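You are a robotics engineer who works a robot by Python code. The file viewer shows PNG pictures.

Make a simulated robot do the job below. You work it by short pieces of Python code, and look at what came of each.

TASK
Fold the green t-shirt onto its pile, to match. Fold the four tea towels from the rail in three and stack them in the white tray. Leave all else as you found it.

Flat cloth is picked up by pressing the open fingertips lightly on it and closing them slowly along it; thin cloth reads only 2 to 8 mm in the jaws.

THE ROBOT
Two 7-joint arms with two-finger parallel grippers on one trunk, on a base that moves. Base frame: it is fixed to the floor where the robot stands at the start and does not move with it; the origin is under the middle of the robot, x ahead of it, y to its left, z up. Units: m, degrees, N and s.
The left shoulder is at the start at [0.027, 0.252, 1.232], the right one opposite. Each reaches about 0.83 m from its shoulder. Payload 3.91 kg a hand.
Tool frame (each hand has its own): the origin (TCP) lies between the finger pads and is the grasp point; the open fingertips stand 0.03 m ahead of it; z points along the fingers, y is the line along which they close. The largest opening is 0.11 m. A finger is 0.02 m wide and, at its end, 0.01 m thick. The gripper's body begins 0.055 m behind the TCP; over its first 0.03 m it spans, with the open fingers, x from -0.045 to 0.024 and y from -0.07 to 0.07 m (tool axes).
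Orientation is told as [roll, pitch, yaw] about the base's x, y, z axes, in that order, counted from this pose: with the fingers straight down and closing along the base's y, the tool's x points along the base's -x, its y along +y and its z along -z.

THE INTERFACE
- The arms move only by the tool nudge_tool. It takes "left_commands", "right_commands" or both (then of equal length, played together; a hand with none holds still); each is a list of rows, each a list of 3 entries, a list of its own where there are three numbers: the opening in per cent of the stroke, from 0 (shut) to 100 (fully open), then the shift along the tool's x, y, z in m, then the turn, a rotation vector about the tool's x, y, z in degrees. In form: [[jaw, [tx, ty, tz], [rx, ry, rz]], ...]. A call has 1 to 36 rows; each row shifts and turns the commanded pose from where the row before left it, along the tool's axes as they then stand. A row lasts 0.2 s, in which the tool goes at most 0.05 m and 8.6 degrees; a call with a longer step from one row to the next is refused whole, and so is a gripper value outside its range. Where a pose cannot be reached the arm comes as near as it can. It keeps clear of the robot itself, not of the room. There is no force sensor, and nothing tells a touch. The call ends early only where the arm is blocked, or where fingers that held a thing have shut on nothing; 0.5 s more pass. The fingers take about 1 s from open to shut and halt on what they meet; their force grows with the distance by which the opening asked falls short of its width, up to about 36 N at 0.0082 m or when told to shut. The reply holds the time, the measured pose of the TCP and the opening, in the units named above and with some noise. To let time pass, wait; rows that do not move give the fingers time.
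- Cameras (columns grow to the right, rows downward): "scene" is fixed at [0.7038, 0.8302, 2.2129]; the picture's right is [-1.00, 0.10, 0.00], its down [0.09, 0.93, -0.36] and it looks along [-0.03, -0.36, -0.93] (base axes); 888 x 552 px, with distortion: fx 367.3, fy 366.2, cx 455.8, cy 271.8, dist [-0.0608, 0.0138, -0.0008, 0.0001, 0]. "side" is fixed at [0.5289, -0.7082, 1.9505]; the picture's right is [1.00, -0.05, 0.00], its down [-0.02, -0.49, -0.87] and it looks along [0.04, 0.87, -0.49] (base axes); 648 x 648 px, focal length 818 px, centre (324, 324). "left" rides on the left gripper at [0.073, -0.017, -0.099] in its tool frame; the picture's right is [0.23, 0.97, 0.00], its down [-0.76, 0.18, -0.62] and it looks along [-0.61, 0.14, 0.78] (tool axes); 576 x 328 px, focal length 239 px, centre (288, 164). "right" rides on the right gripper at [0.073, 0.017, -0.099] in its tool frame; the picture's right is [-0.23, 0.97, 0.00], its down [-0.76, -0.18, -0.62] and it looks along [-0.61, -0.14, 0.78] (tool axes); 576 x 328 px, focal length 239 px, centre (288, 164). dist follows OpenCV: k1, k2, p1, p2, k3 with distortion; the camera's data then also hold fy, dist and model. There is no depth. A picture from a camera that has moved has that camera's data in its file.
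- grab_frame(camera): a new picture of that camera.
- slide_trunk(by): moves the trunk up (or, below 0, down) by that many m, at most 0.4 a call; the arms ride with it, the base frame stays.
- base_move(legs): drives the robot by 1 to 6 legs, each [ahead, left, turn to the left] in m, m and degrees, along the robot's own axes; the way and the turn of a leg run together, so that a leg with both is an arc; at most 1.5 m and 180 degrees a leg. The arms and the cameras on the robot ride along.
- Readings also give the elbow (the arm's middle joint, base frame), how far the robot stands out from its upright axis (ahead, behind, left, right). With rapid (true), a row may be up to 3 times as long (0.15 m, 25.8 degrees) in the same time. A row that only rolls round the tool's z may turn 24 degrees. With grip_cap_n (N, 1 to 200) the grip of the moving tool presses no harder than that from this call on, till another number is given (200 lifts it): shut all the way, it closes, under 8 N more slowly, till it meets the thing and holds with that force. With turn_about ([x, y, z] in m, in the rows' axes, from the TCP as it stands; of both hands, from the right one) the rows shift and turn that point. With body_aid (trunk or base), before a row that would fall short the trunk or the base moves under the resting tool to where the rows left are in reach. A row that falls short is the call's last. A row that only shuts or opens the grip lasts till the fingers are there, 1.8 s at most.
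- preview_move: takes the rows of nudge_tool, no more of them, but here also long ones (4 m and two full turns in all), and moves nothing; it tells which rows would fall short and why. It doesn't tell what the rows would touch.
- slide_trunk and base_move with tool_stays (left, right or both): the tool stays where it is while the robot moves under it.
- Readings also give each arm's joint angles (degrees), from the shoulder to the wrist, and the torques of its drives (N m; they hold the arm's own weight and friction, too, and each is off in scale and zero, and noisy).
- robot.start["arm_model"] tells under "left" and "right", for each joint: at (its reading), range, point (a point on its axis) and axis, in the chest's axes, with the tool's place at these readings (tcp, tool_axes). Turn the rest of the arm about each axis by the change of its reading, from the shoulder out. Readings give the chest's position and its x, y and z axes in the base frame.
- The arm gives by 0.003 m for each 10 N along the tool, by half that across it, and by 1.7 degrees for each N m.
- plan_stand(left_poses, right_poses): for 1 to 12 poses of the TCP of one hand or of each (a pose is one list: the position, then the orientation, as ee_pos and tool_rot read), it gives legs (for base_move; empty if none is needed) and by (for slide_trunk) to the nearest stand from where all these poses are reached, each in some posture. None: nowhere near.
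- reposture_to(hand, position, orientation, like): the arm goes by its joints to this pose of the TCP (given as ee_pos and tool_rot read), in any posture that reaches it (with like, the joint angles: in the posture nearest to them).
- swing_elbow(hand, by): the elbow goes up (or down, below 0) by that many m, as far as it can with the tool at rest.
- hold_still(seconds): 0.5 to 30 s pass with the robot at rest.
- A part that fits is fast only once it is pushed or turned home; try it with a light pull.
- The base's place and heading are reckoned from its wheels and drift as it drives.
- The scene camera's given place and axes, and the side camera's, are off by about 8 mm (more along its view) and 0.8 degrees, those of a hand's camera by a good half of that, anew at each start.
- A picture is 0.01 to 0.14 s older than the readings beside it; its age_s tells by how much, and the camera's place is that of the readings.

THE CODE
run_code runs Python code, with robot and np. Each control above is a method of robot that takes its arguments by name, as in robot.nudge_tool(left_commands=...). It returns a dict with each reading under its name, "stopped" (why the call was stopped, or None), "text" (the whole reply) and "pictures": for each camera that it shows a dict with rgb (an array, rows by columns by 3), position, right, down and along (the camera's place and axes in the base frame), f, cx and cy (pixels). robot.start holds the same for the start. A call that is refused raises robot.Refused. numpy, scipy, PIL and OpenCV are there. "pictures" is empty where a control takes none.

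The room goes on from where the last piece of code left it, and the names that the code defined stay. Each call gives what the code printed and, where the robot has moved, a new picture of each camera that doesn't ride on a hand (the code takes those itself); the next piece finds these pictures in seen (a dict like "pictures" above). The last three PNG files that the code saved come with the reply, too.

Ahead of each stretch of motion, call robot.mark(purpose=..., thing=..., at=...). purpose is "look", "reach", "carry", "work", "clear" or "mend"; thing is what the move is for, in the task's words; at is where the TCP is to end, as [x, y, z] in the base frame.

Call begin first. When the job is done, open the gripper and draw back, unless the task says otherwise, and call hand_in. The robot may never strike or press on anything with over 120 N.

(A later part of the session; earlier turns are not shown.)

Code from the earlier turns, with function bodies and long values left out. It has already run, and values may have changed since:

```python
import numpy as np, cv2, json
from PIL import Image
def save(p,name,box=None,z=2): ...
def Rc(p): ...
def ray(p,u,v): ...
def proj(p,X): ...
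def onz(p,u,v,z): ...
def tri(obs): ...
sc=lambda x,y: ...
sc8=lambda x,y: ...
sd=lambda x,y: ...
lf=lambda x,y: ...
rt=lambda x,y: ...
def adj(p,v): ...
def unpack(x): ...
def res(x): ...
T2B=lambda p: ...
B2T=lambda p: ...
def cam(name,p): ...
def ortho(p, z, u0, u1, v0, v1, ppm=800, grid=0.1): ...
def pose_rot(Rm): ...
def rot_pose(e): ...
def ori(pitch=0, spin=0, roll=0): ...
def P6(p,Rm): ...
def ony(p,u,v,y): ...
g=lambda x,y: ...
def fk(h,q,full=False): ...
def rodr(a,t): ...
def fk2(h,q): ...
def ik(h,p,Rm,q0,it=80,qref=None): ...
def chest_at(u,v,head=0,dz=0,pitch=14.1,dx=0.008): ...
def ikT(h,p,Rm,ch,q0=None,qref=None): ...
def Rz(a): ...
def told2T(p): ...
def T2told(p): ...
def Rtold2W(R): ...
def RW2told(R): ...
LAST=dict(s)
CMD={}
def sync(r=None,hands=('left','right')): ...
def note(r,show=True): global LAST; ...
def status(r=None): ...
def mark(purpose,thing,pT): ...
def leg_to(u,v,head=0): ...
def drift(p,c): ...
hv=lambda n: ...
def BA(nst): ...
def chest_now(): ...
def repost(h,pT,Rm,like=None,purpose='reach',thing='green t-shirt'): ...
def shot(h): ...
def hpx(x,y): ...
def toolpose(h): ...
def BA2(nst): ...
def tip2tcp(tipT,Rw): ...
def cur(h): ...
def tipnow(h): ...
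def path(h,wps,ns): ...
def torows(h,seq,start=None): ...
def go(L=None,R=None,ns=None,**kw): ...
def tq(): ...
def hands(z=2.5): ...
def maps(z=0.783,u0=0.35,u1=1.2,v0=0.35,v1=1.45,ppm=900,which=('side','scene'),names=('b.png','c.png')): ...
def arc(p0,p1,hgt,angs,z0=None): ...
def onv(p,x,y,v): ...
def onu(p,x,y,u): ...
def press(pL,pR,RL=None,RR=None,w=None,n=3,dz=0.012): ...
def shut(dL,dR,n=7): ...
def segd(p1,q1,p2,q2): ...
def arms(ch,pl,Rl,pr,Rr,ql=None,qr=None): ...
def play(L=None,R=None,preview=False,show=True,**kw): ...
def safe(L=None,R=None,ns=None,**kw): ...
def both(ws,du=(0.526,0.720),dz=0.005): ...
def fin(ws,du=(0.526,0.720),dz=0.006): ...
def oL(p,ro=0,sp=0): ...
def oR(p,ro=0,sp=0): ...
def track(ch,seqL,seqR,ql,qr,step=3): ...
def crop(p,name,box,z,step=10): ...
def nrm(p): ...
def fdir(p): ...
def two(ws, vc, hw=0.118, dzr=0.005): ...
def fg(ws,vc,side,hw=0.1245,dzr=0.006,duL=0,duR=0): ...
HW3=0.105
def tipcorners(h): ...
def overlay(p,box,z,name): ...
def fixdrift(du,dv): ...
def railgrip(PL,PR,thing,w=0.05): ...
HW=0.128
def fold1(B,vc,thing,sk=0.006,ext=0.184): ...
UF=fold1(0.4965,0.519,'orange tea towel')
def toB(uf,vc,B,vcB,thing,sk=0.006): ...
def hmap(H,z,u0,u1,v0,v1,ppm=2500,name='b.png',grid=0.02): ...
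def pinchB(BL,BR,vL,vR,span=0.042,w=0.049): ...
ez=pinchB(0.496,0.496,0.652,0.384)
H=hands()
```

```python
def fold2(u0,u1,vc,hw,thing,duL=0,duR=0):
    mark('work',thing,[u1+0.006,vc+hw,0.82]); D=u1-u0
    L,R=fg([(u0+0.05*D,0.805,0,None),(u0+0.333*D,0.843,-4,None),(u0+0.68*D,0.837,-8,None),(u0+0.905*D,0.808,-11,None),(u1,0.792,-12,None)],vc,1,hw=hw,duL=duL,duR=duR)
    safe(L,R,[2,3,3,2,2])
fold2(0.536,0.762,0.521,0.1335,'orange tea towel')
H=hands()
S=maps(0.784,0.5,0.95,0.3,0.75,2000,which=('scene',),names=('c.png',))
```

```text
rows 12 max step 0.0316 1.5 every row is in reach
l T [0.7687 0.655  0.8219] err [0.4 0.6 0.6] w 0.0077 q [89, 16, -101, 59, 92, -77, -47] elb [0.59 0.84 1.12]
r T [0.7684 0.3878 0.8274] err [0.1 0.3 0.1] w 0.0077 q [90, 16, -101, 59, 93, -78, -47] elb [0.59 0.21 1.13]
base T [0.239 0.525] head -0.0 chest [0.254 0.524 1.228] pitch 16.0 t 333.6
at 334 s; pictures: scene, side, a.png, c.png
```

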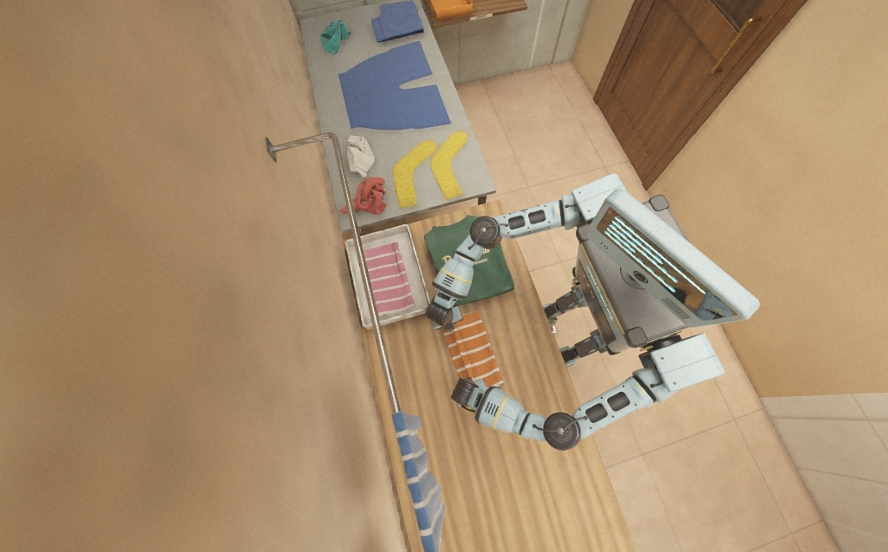

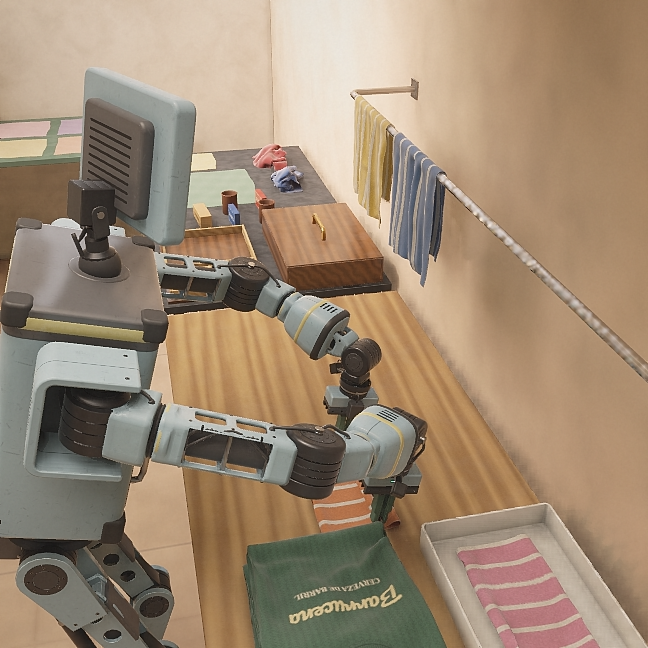

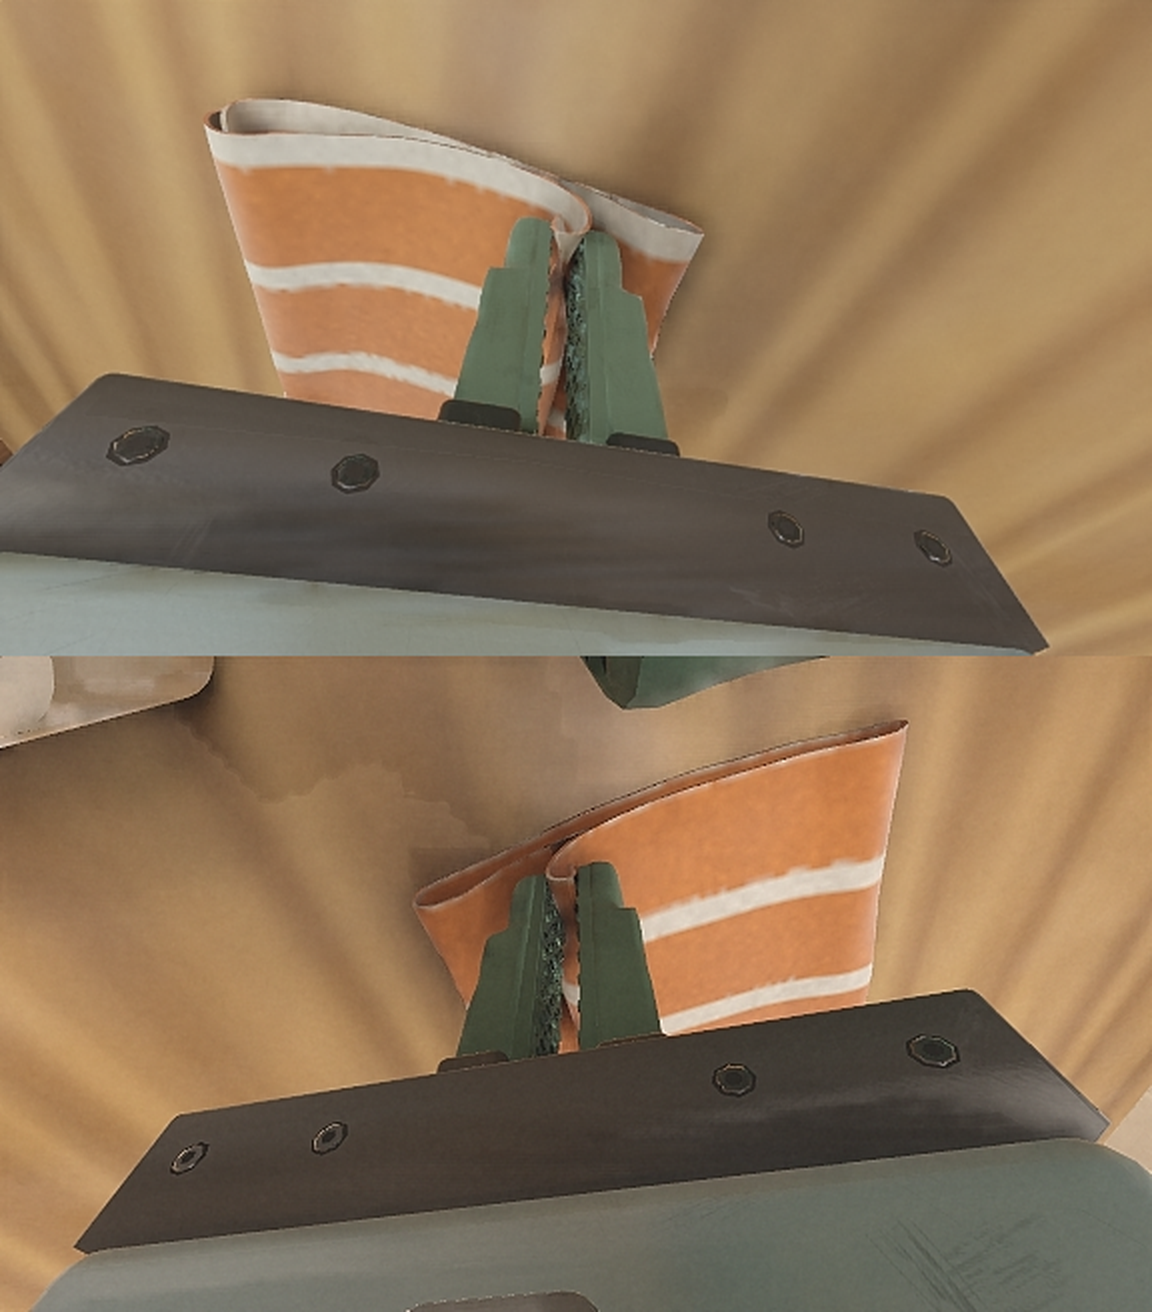

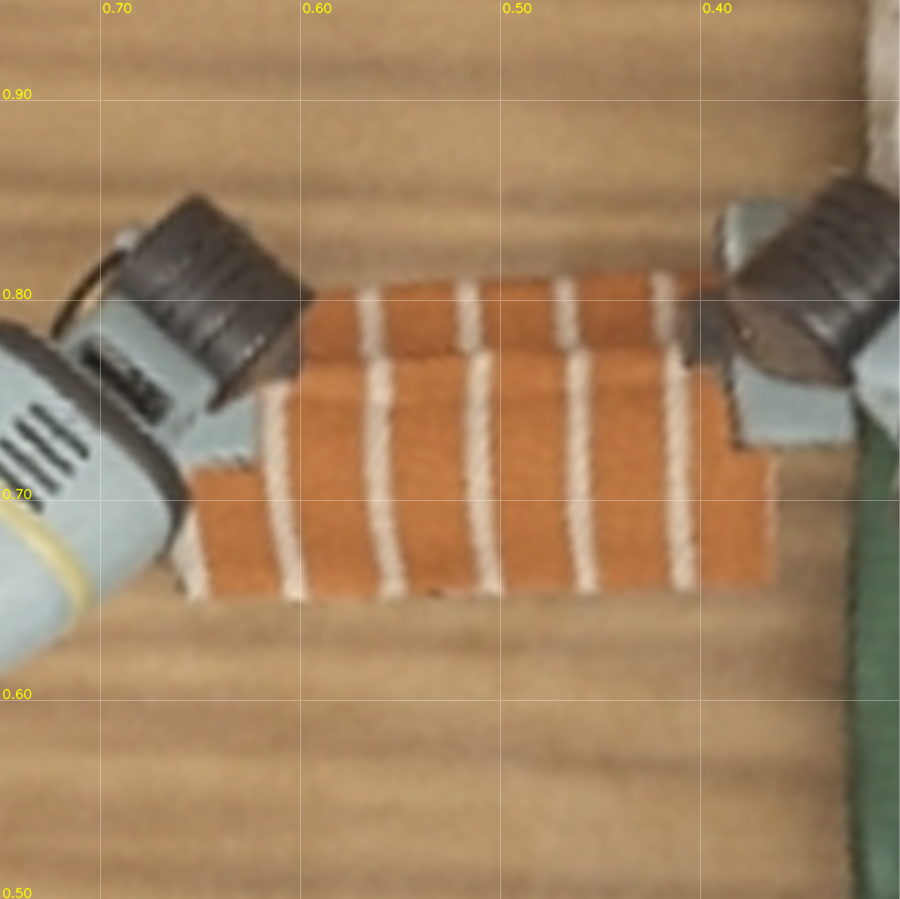

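```python
def wipe2(u1,vc,hw,thing,duL=0,duR=0,vc3=None):
    mark('work',thing,[u1+0.04,vc+hw,0.84])
    L,R=fg([(u1-0.005,0.792,0,0.02),(u1-0.007,0.788,8,0.045),(u1+0.02,0.790,11,0.055),(u1+0.047,0.797,13,0.055)],vc,-1,hw=hw,duL=duL,duR=duR)
    L2,R2=fg([(u1+0.02,0.818,4,0.052)],vc3 or vc,-1,hw=0.108,duL=duL,duR=duR)
    safe(L+L2,R+R2,[2,2,2,2,3])
wipe2(0.762,0.521,0.1335,'orange tea towel')
H=hands()
hmap(H,0.789,0.62,0.90,0.32,0.70)
S=maps(0.784,0.5,0.95,0.3,0.75,2000,which=('scene',),names=('c.png',))
```

```text
rows 11 max step 0.0212 6.0 every row is in reach
l T [0.8066 0.6291 0.8501] err [0.7 0.2 0.4] w 0.0516 q [94, 16, -104, 67, 82, -67, -36] elb [0.59 0.84 1.15]
r T [0.8062 0.4128 0.8561] err [ 0.4 -0.1  0.4] w 0.0518 q [95, 16, -104, 67, 83, -68, -37] elb [0.59 0.2  1.15]
base T [0.239 0.525] head -0.0 chest [0.255 0.524 1.227] pitch 16.1 t 336.5
at 337 s; pictures: scene, side, a.png, b.png, c.png
```

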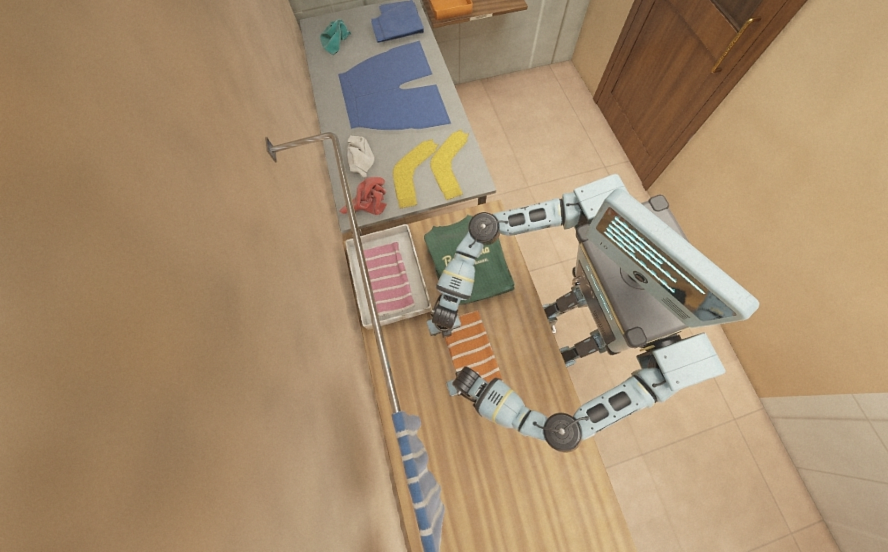

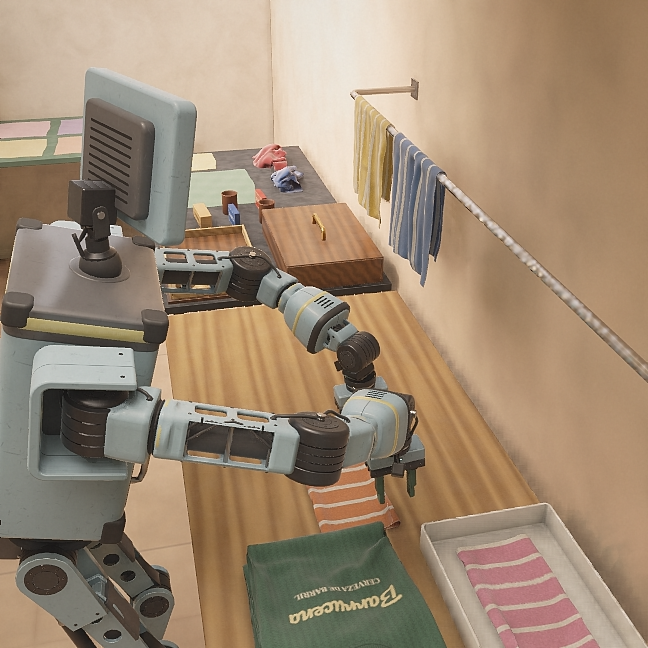

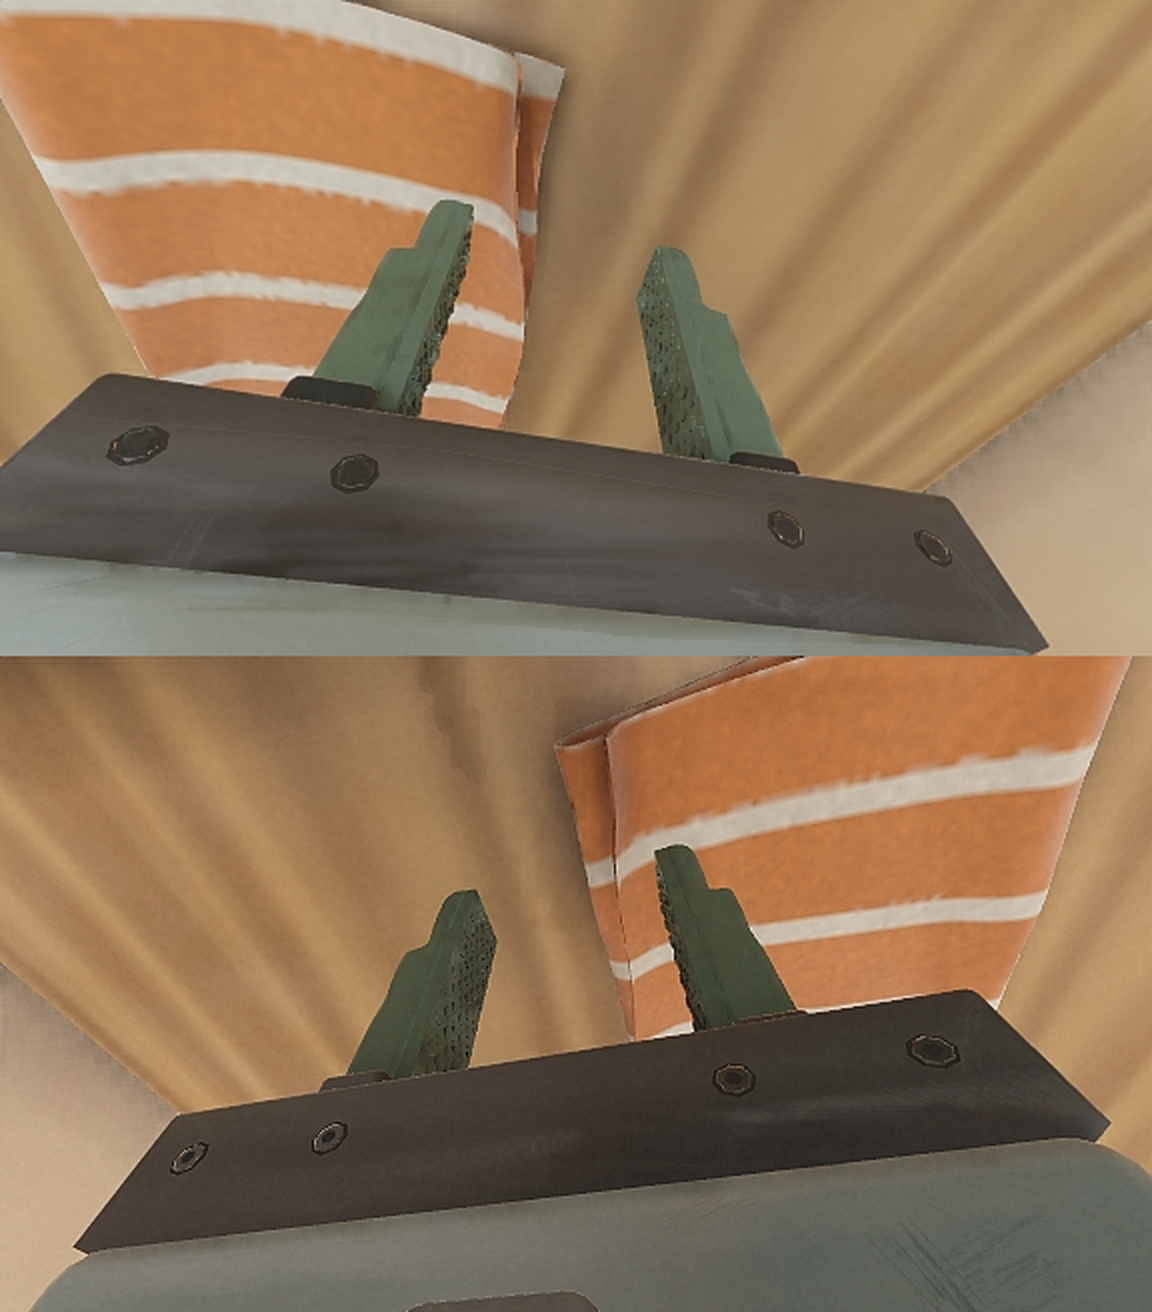

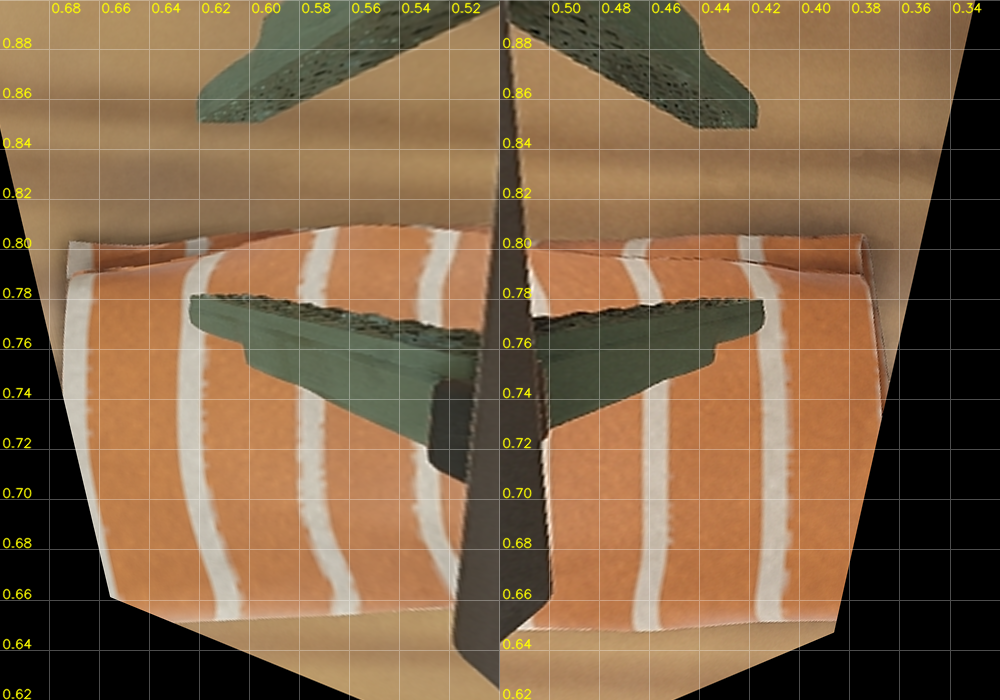

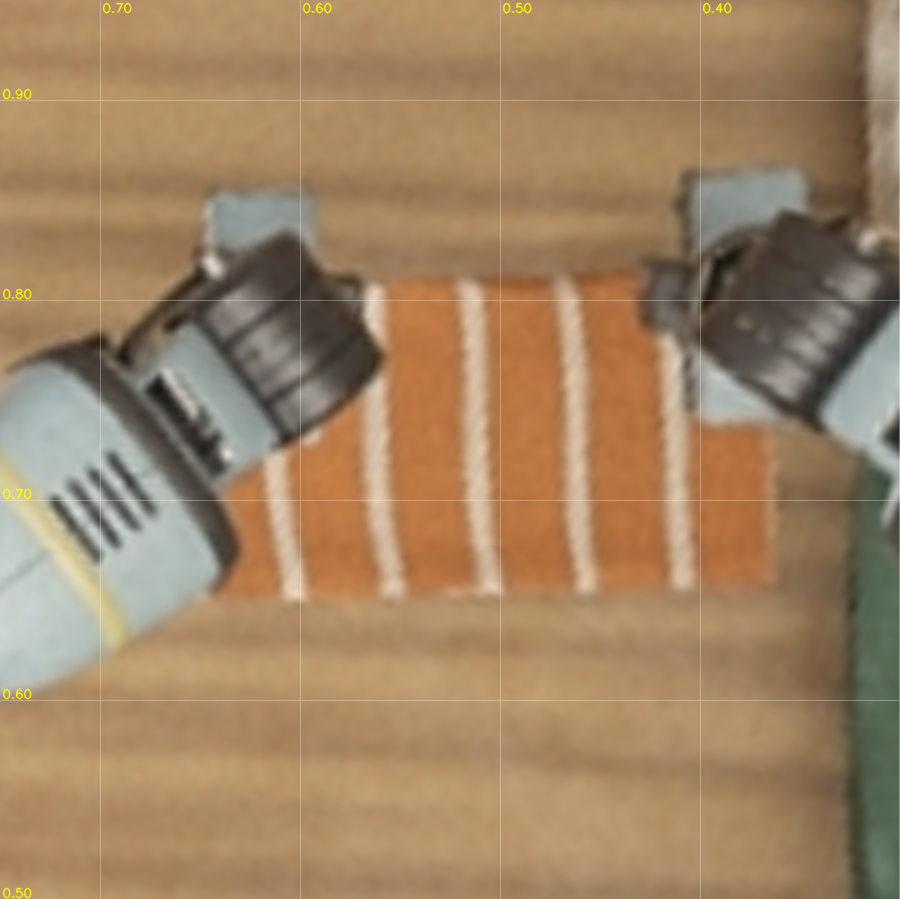

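```python
def pinch3(uL,uR,vc,thing,w=0.045):
    mark('reach',thing,[uL+0.004,vc+HW3,0.809])
    kw=dict(hw=HW3,dzr=0.0063,duL=0,duR=uR-uL)
    L,R=fg([(uL,0.803,-2,w),(uL,0.778,-4.3,w)],vc,-1,**kw); safe(L,R,[2,2],show=False)
    ez={h:round(float(LAST[h+'_ee_pos'][2]-CMD[h][0][2])*1000,1) for h in CMD}; print('press',ez)
    H0={h:shot(h) for h in('left','right')}; save(np.vstack([H0['left']['rgb'],H0['right']['rgb']]),'b.png',None,1.5)
    if min(ez.values())<0.7: return
    L,R=fg([(uL,0.778,-5.3,w/2),(uL-0.001,0.7785,-7,0.0),(uL-0.001,0.7785,-7,0.0)],vc,-1,**kw); safe(L,R,[3,4,2])
pinch3(0.771,0.773,0.522,'orange tea towel')
H=hands()
```

```text
rows 4 max step 0.0142 3.0 every row is in reach
press {'left': 2.6, 'right': 1.8}
rows 9 max step 0.0038 0.4 every row is in reach
l T [0.7739 0.6269 0.8092] err [ 0.3 -0.1  0.9] w 0.0024 q [88, 13, -101, 59, 88, -73, -43] elb [0.59 0.82 1.12]
r T [0.7768 0.4169 0.8154] err [1.2 0.1 0.8] w 0.0034 q [89, 13, -102, 58, 89, -73, -44] elb [0.59 0.23 1.12]
base T [0.239 0.525] head -0.0 chest [0.254 0.524 1.227] pitch 16.0 t 339.7
at 340 s; pictures: scene, side, b.png, a.png
```

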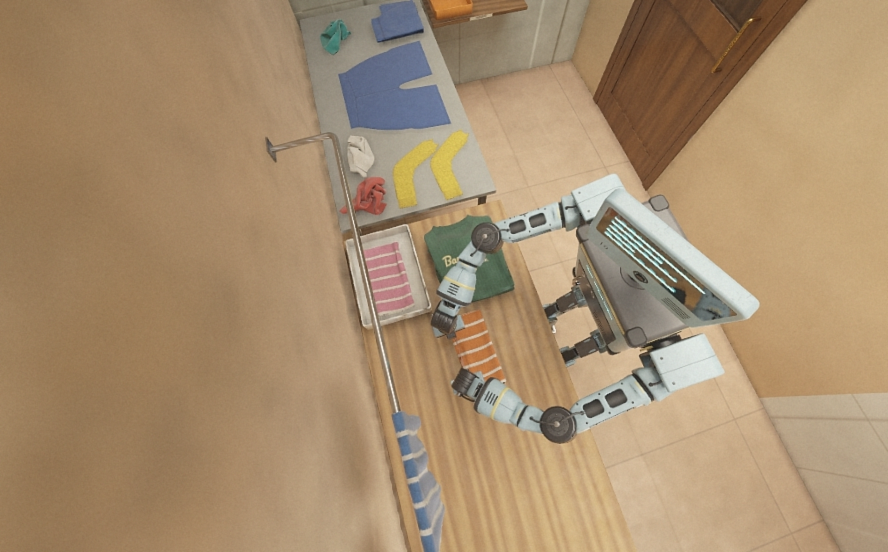

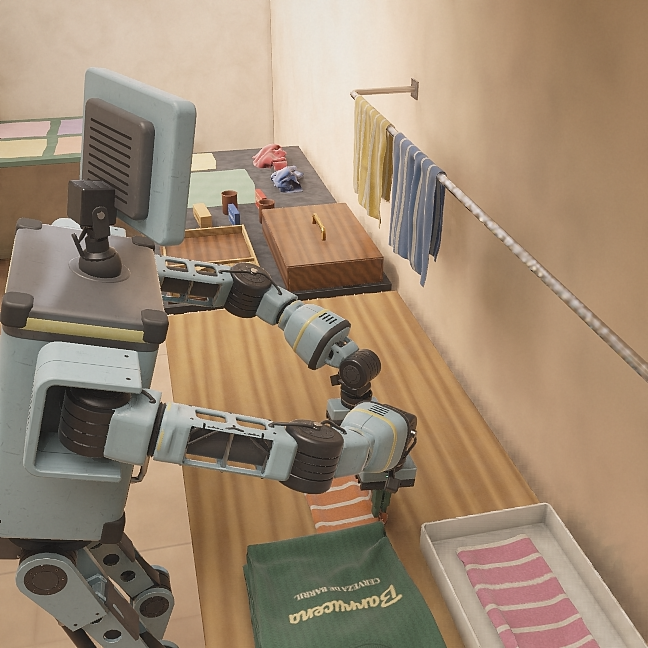

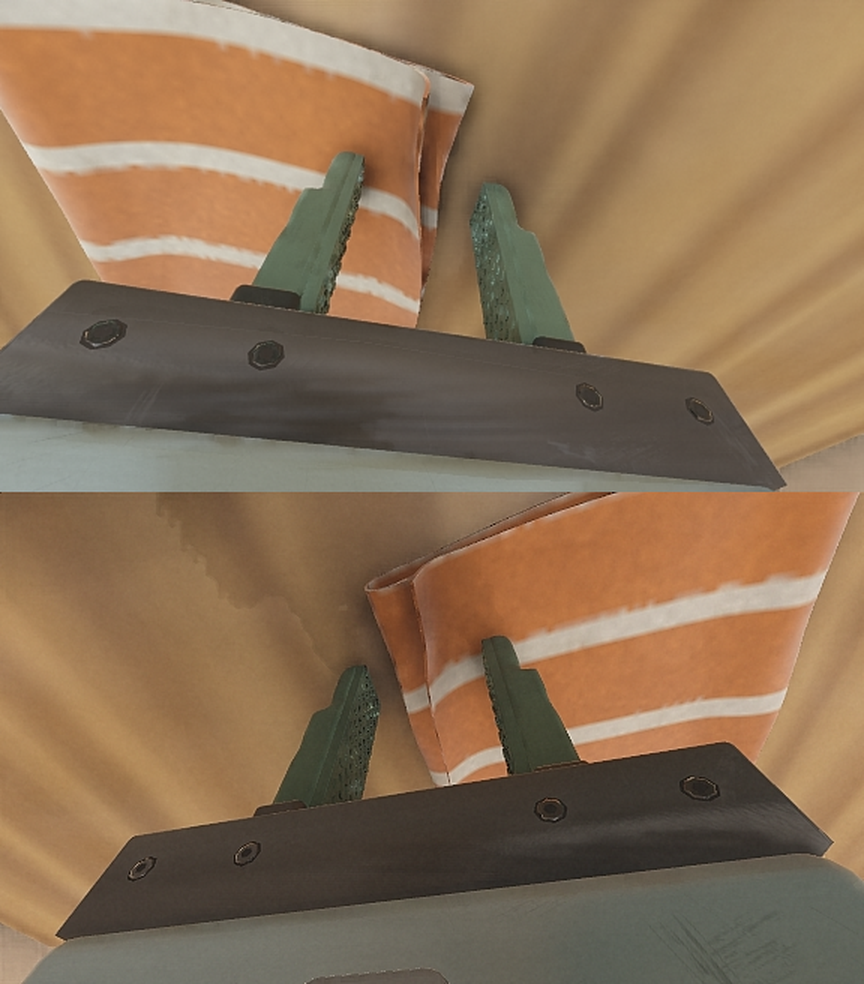

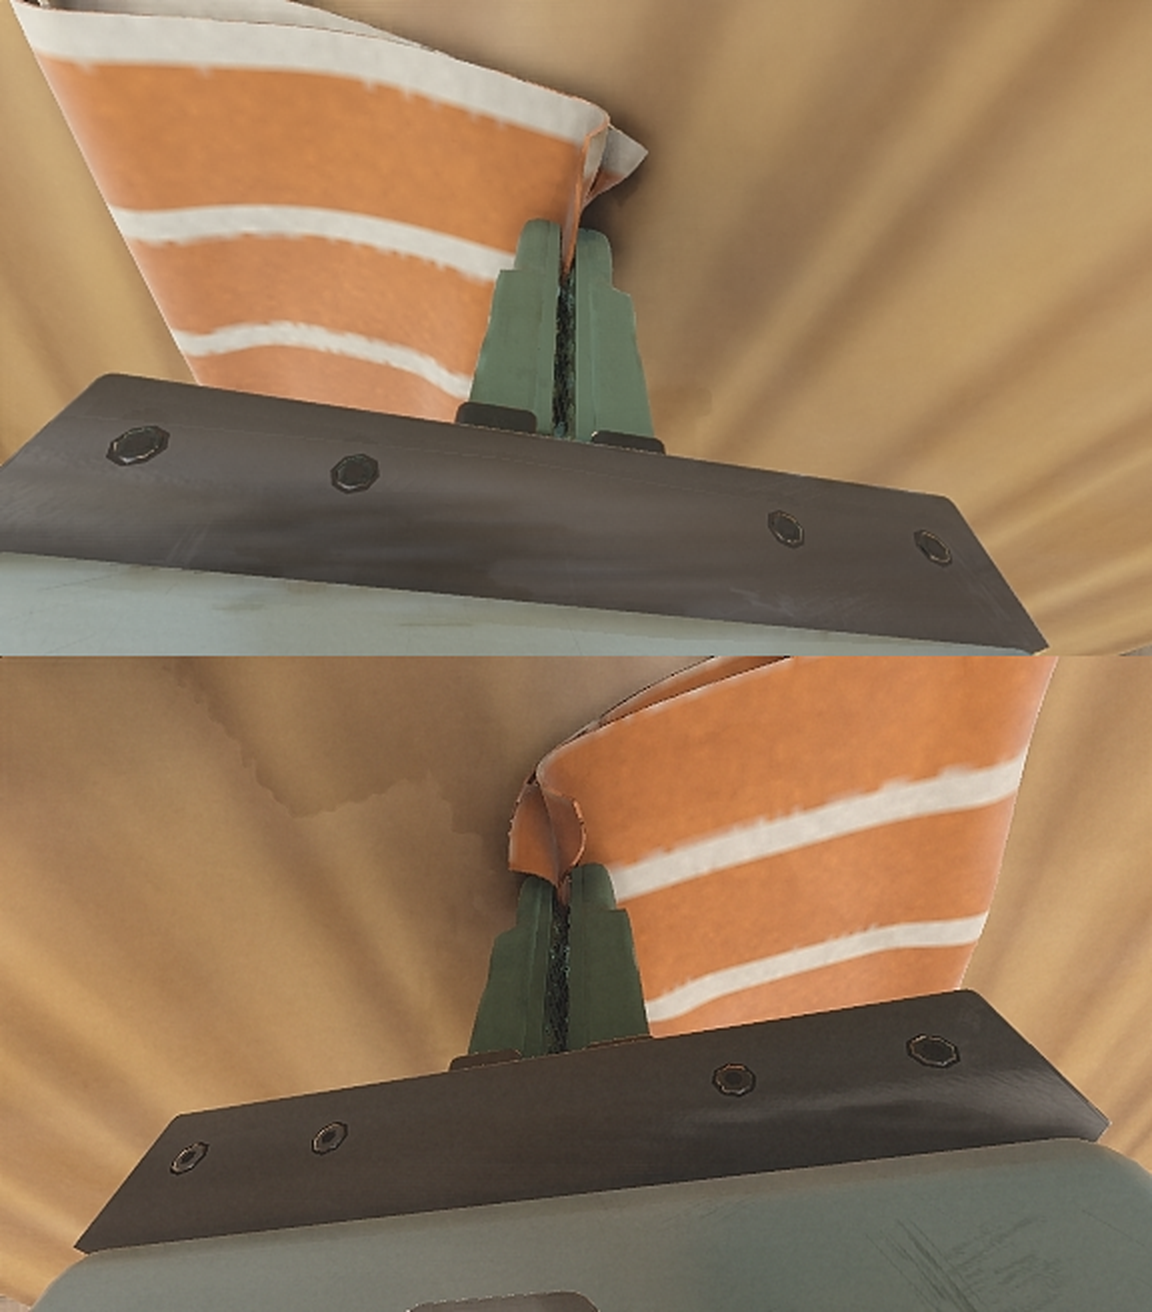

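```python
mark('carry','orange tea towel',[0.91,0.23,0.84])
L,R=fg([(0.755,0.85,0,None)],0.522,-1,hw=HW3,dzr=0.0063,duL=0,duR=0.002)
r=safe(L,R,[3])
H=hands()
crop(shot('side'),'b.png',(290,400,440,550),6)
```

```text
rows 3 max step 0.0248 2.3 every row is in reach
l T [0.7554 0.6271 0.8806] err [0.4 0.2 0.6] w 0.0024 q [97, 22, -103, 81, 84, -73, -28] elb [0.59 0.87 1.16]
r T [0.7567 0.4168 0.8861] err [-0.3 -0.3 -0.2] w 0.0031 q [98, 21, -103, 81, 85, -73, -29] elb [0.59 0.18 1.17]
base T [0.239 0.525] head -0.0 chest [0.254 0.524 1.227] pitch 16.1 t 340.8
at 341 s; pictures: scene, side, a.png, b.png
```

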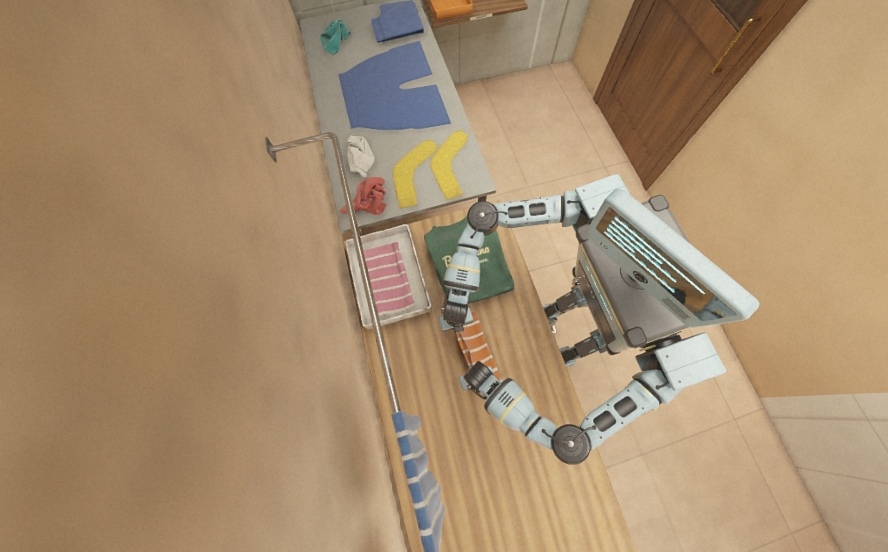

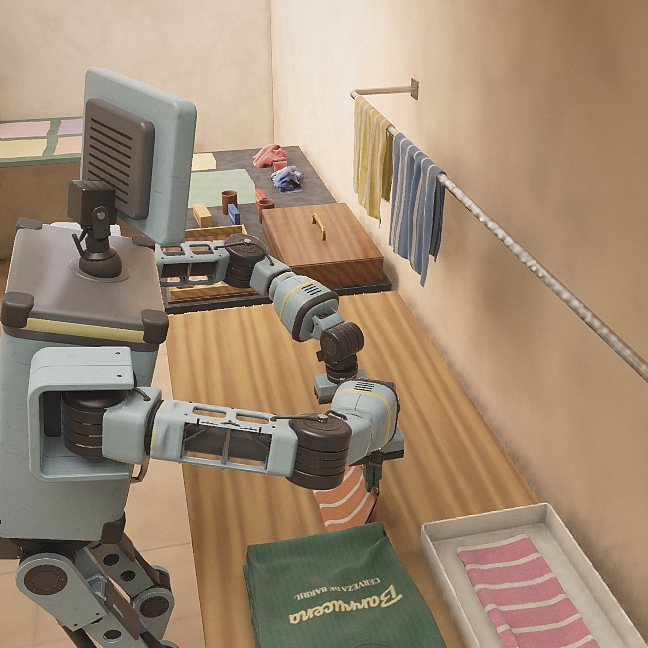

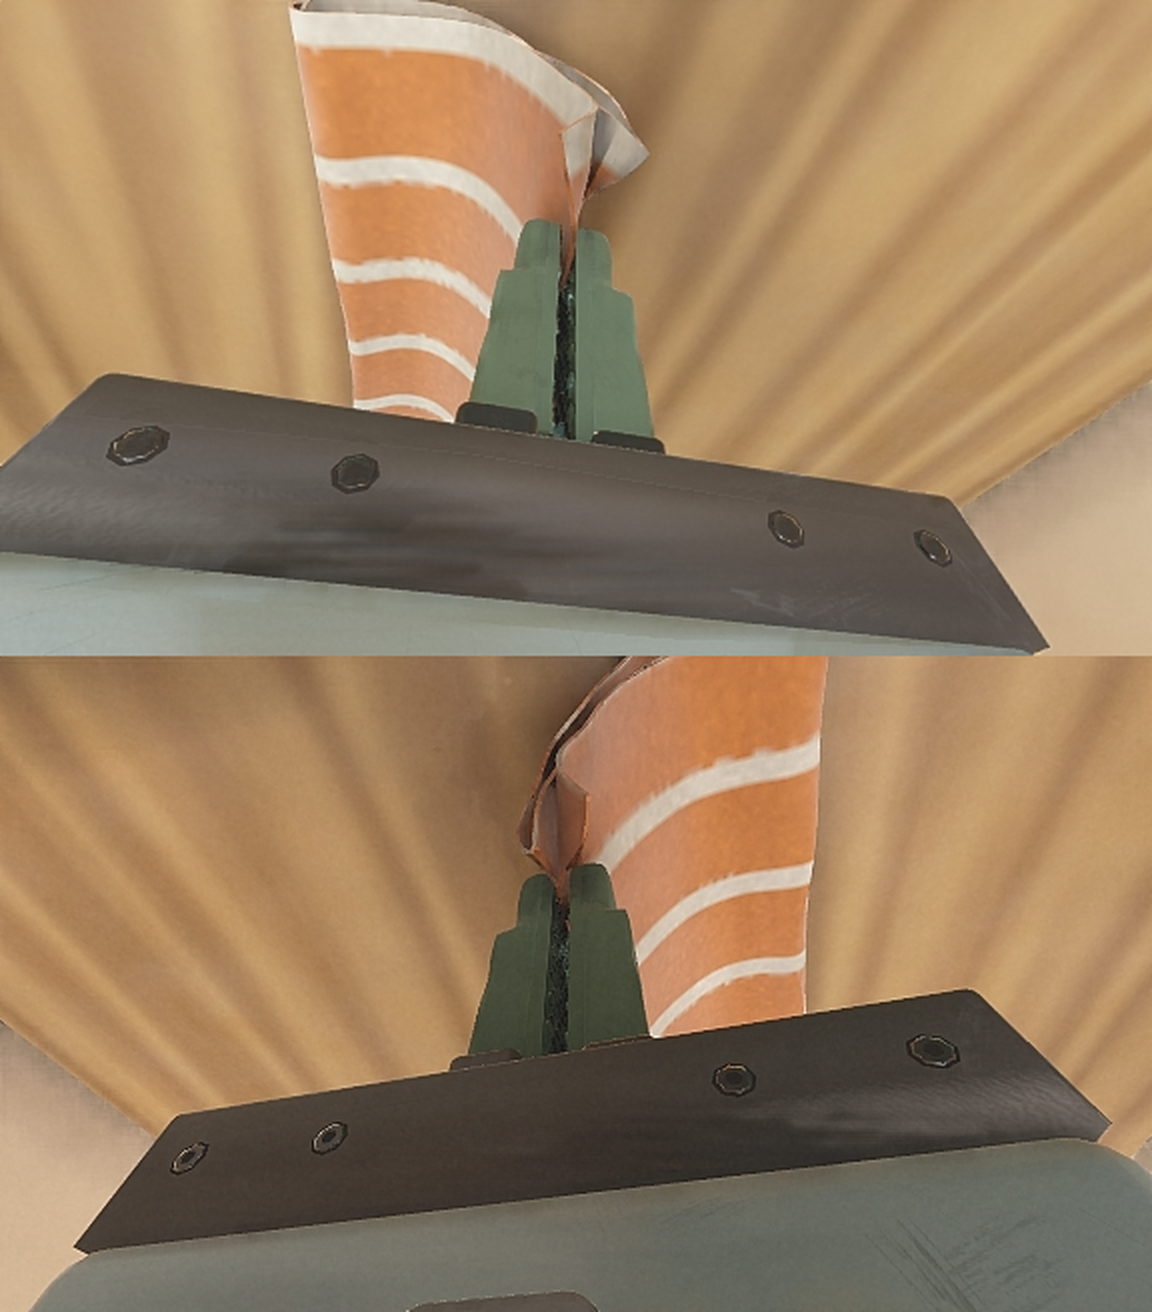

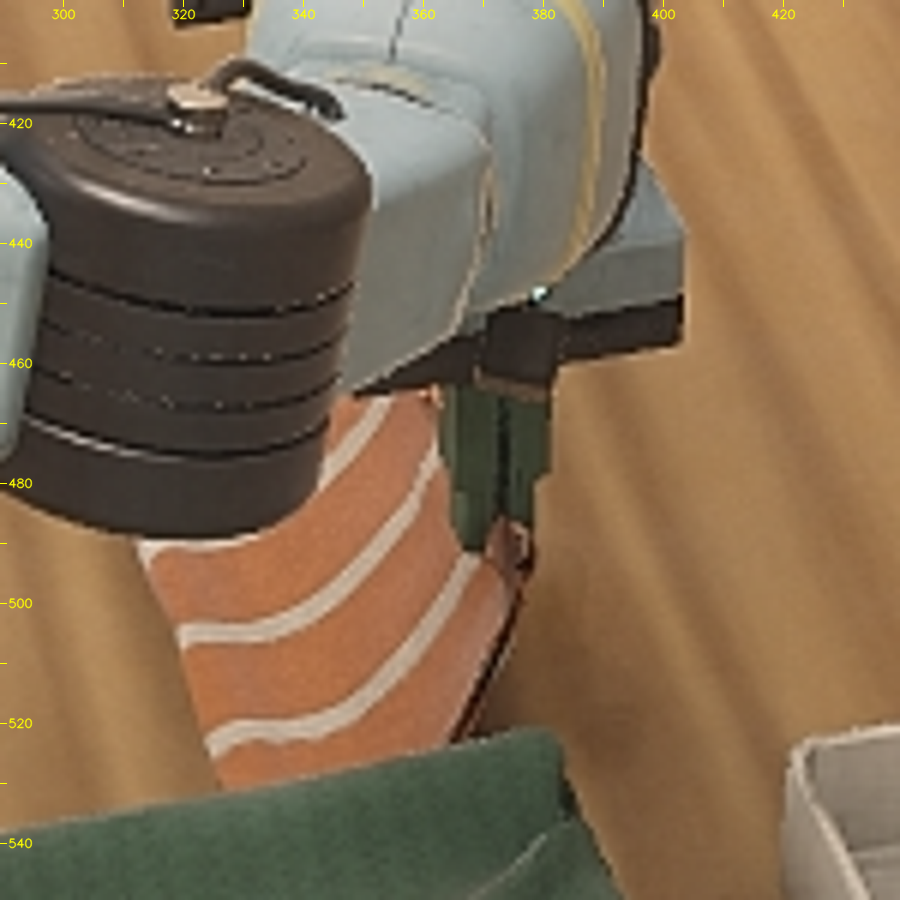

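```python
L,R=fg([(0.80,0.99,18,None)],0.522,-1,hw=HW3,dzr=0.0063,duL=0,duR=0.002)
r=safe(L,R,[4],show=False)
r=robot.base_move(legs=[leg_to(0.27,0.218,0)]); note(r,False); sync(r); status(r)
L,R=fg([(0.93,0.985,35,None),(1.025,0.945,48,None)],0.127,-1,hw=HW3,dzr=0.0063,duL=0,duR=0.0)
r=safe(L,R,[4,4])
H=hands()
S={c:shot(c) for c in('side','scene')}
overlay(S['side'],(440,440,648,648),4,'b.png')
overlay(S['scene'],(330,200,450,330),7,'c.png')
```

```text
rows 4 max step 0.036 4.5 every row is in reach
l T [0.8217 0.3152 1.019 ] err [0. 0. 0.] w 0.0024 q [110, 26, -99, 94, 76, -76, -20] elb [0.62 0.58 1.24]
r T [0.8234 0.1052 1.0246] err [0. 0. 0.] w 0.0031 q [112, 26, -101, 93, 78, -75, -20] elb [ 0.61 -0.16  1.25]
base T [0.272 0.216] head -0.6 chest [0.285 0.212 1.228] pitch 16.0 t 345.7
rows 8 max step 0.0383 4.3 every row is in reach
l T [1.0018 0.2326 0.9656] err [-1.   0.5  0.5] w 0.0024 q [98, -1, -104, 44, 48, -47, -20] elb [0.63 0.43 1.17]
r T [1.0011 0.0226 0.9723] err [-1.7  0.3  0.9] w 0.0031 q [100, 23, -103, 64, 47, -43, -25] elb [ 0.62 -0.15  1.18]
base T [0.271 0.216] head -0.6 chest [0.284 0.213 1.228] pitch 15.9 t 348.1
at 350 s; pictures: scene, side, a.png, b.png, c.png
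```

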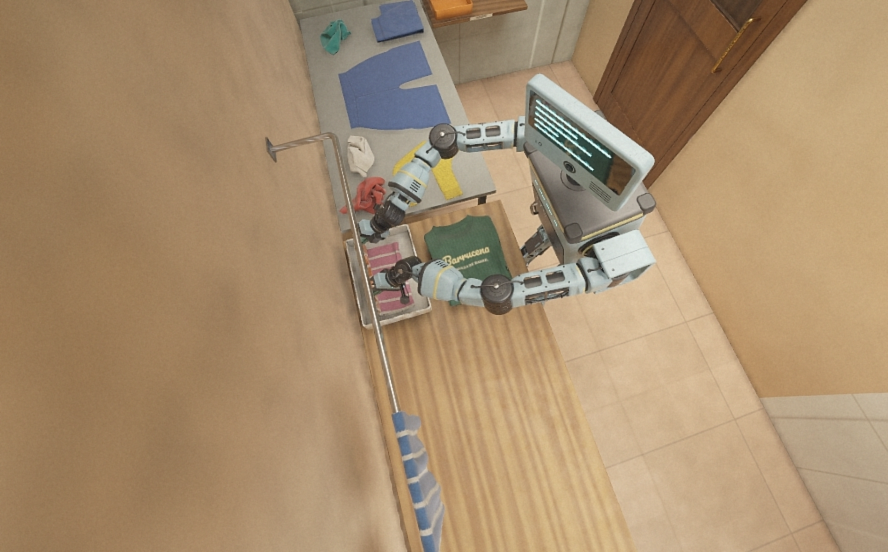

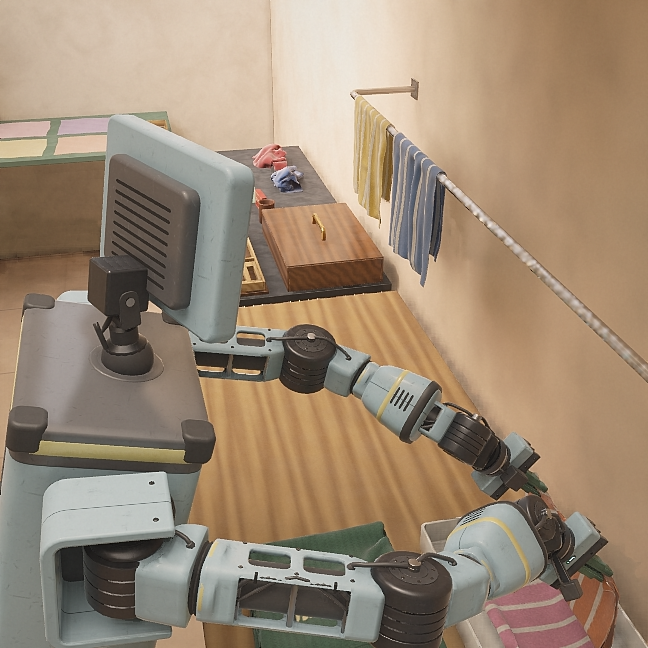

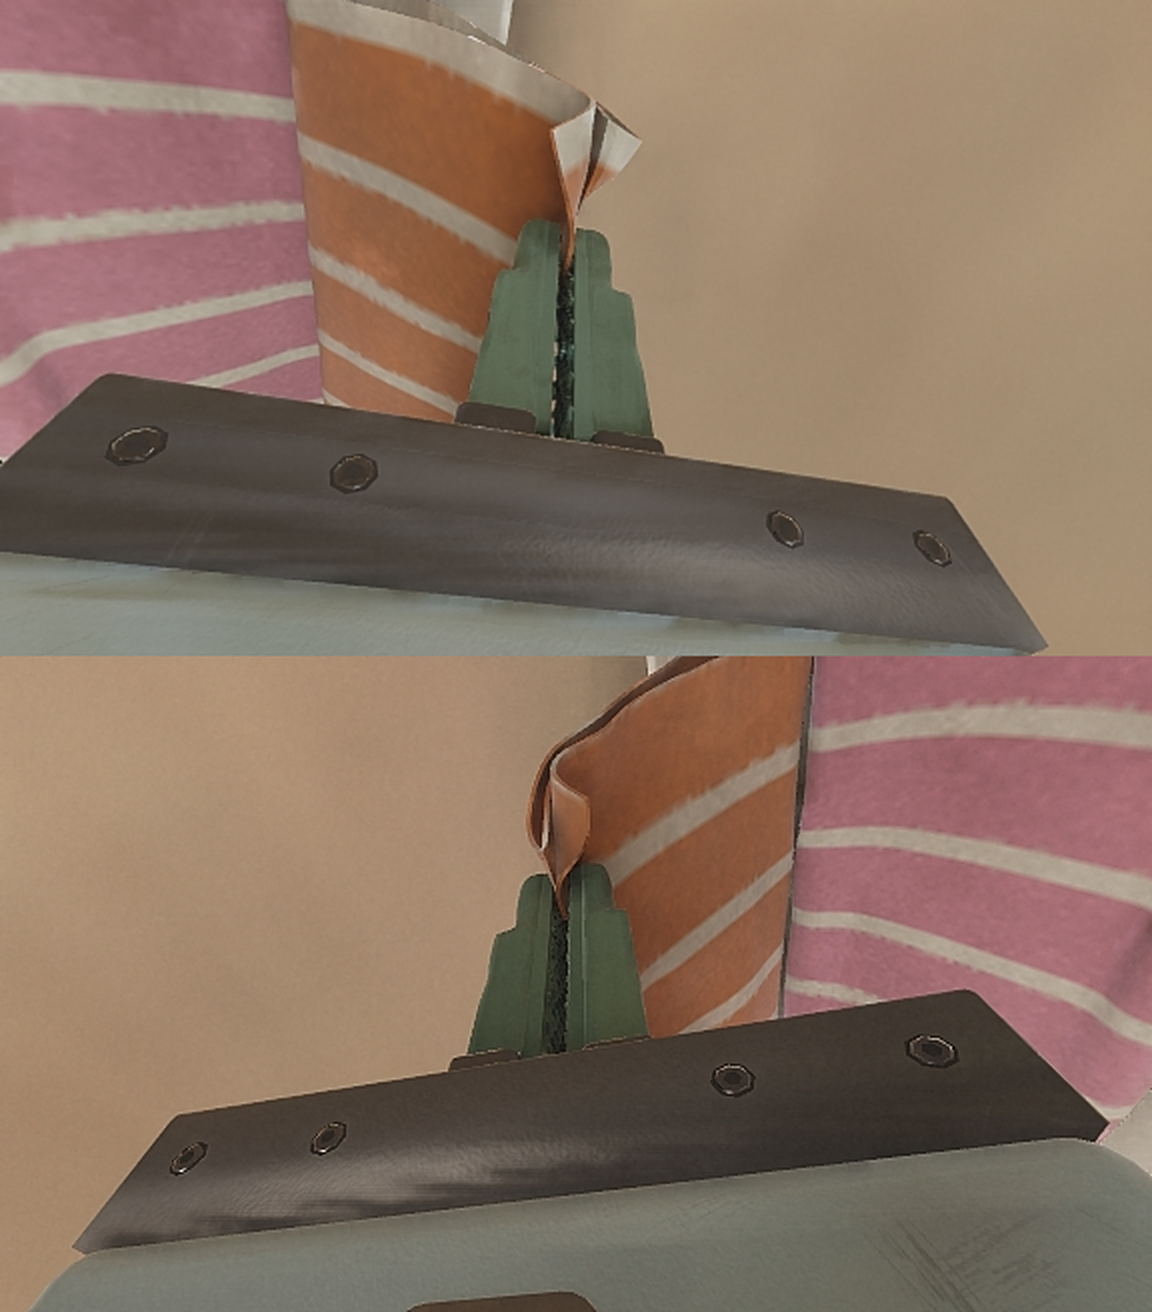

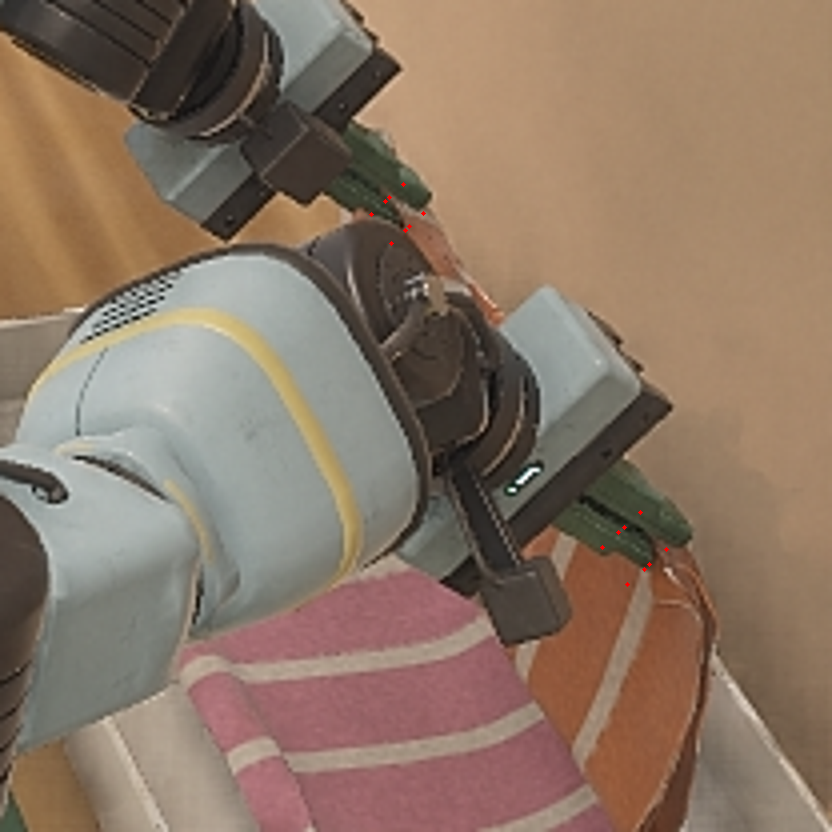

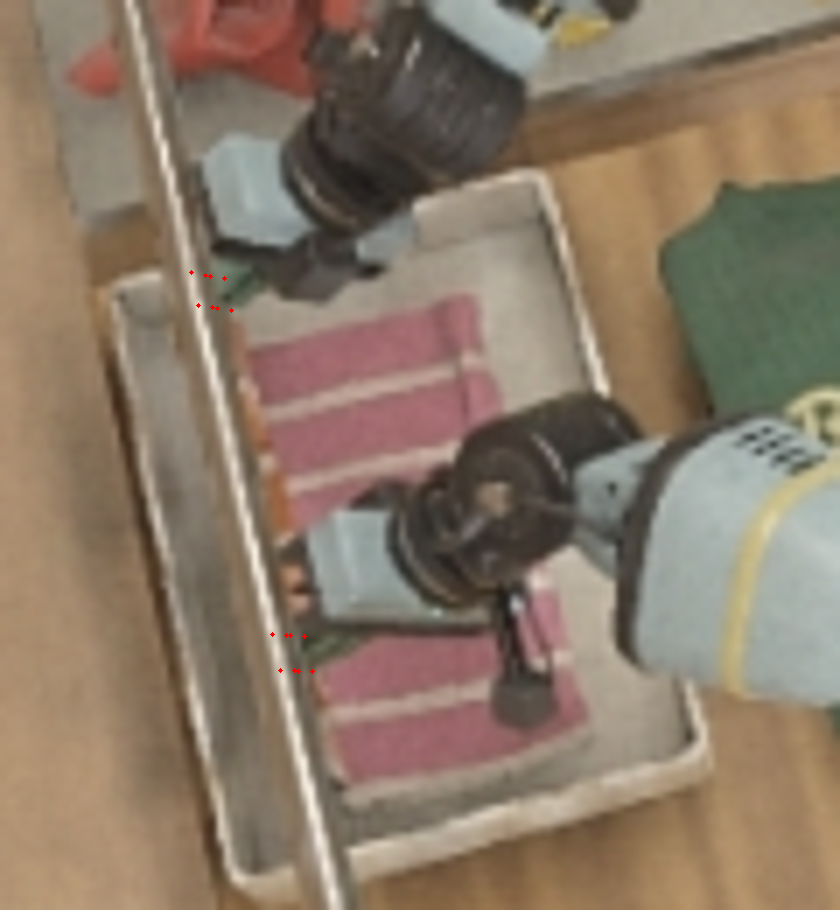

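```python
hmap(H,0.789,0.80,1.12,-0.08,0.33,name='a.png')
Image.fromarray(np.hstack([ortho(H['left'],0.789,0.84,1.08,0.0,0.28,2000,0.02),ortho(H['right'],0.795,0.84,1.08,0.0,0.28,2000,0.02)])).save('a.png')
Image.fromarray(ortho(S['scene'],0.789,0.80,1.12,-0.08,0.33,2000,0.02)).save('b.png')
for y in (140,250,337):
    X,e=tri([(H['left'],(298+(y-140)*0.11)/2,y/2),(H['right'],783/2,(955-656)/2)]); print(y,np.round(B2T(X),3),e)
```

```text
140 [1.048 0.185 0.752] [array([11.3,  1.6]), array([8., 1.])]
250 [1.026 0.147 0.797] [array([9.4, 0.4]), array([7.9, 0.8])]
337 [1.009 0.118 0.83 ] [array([ 8. , -0.3]), array([7.7, 0.7])]
at 350 s; pictures: a.png, b.png
```

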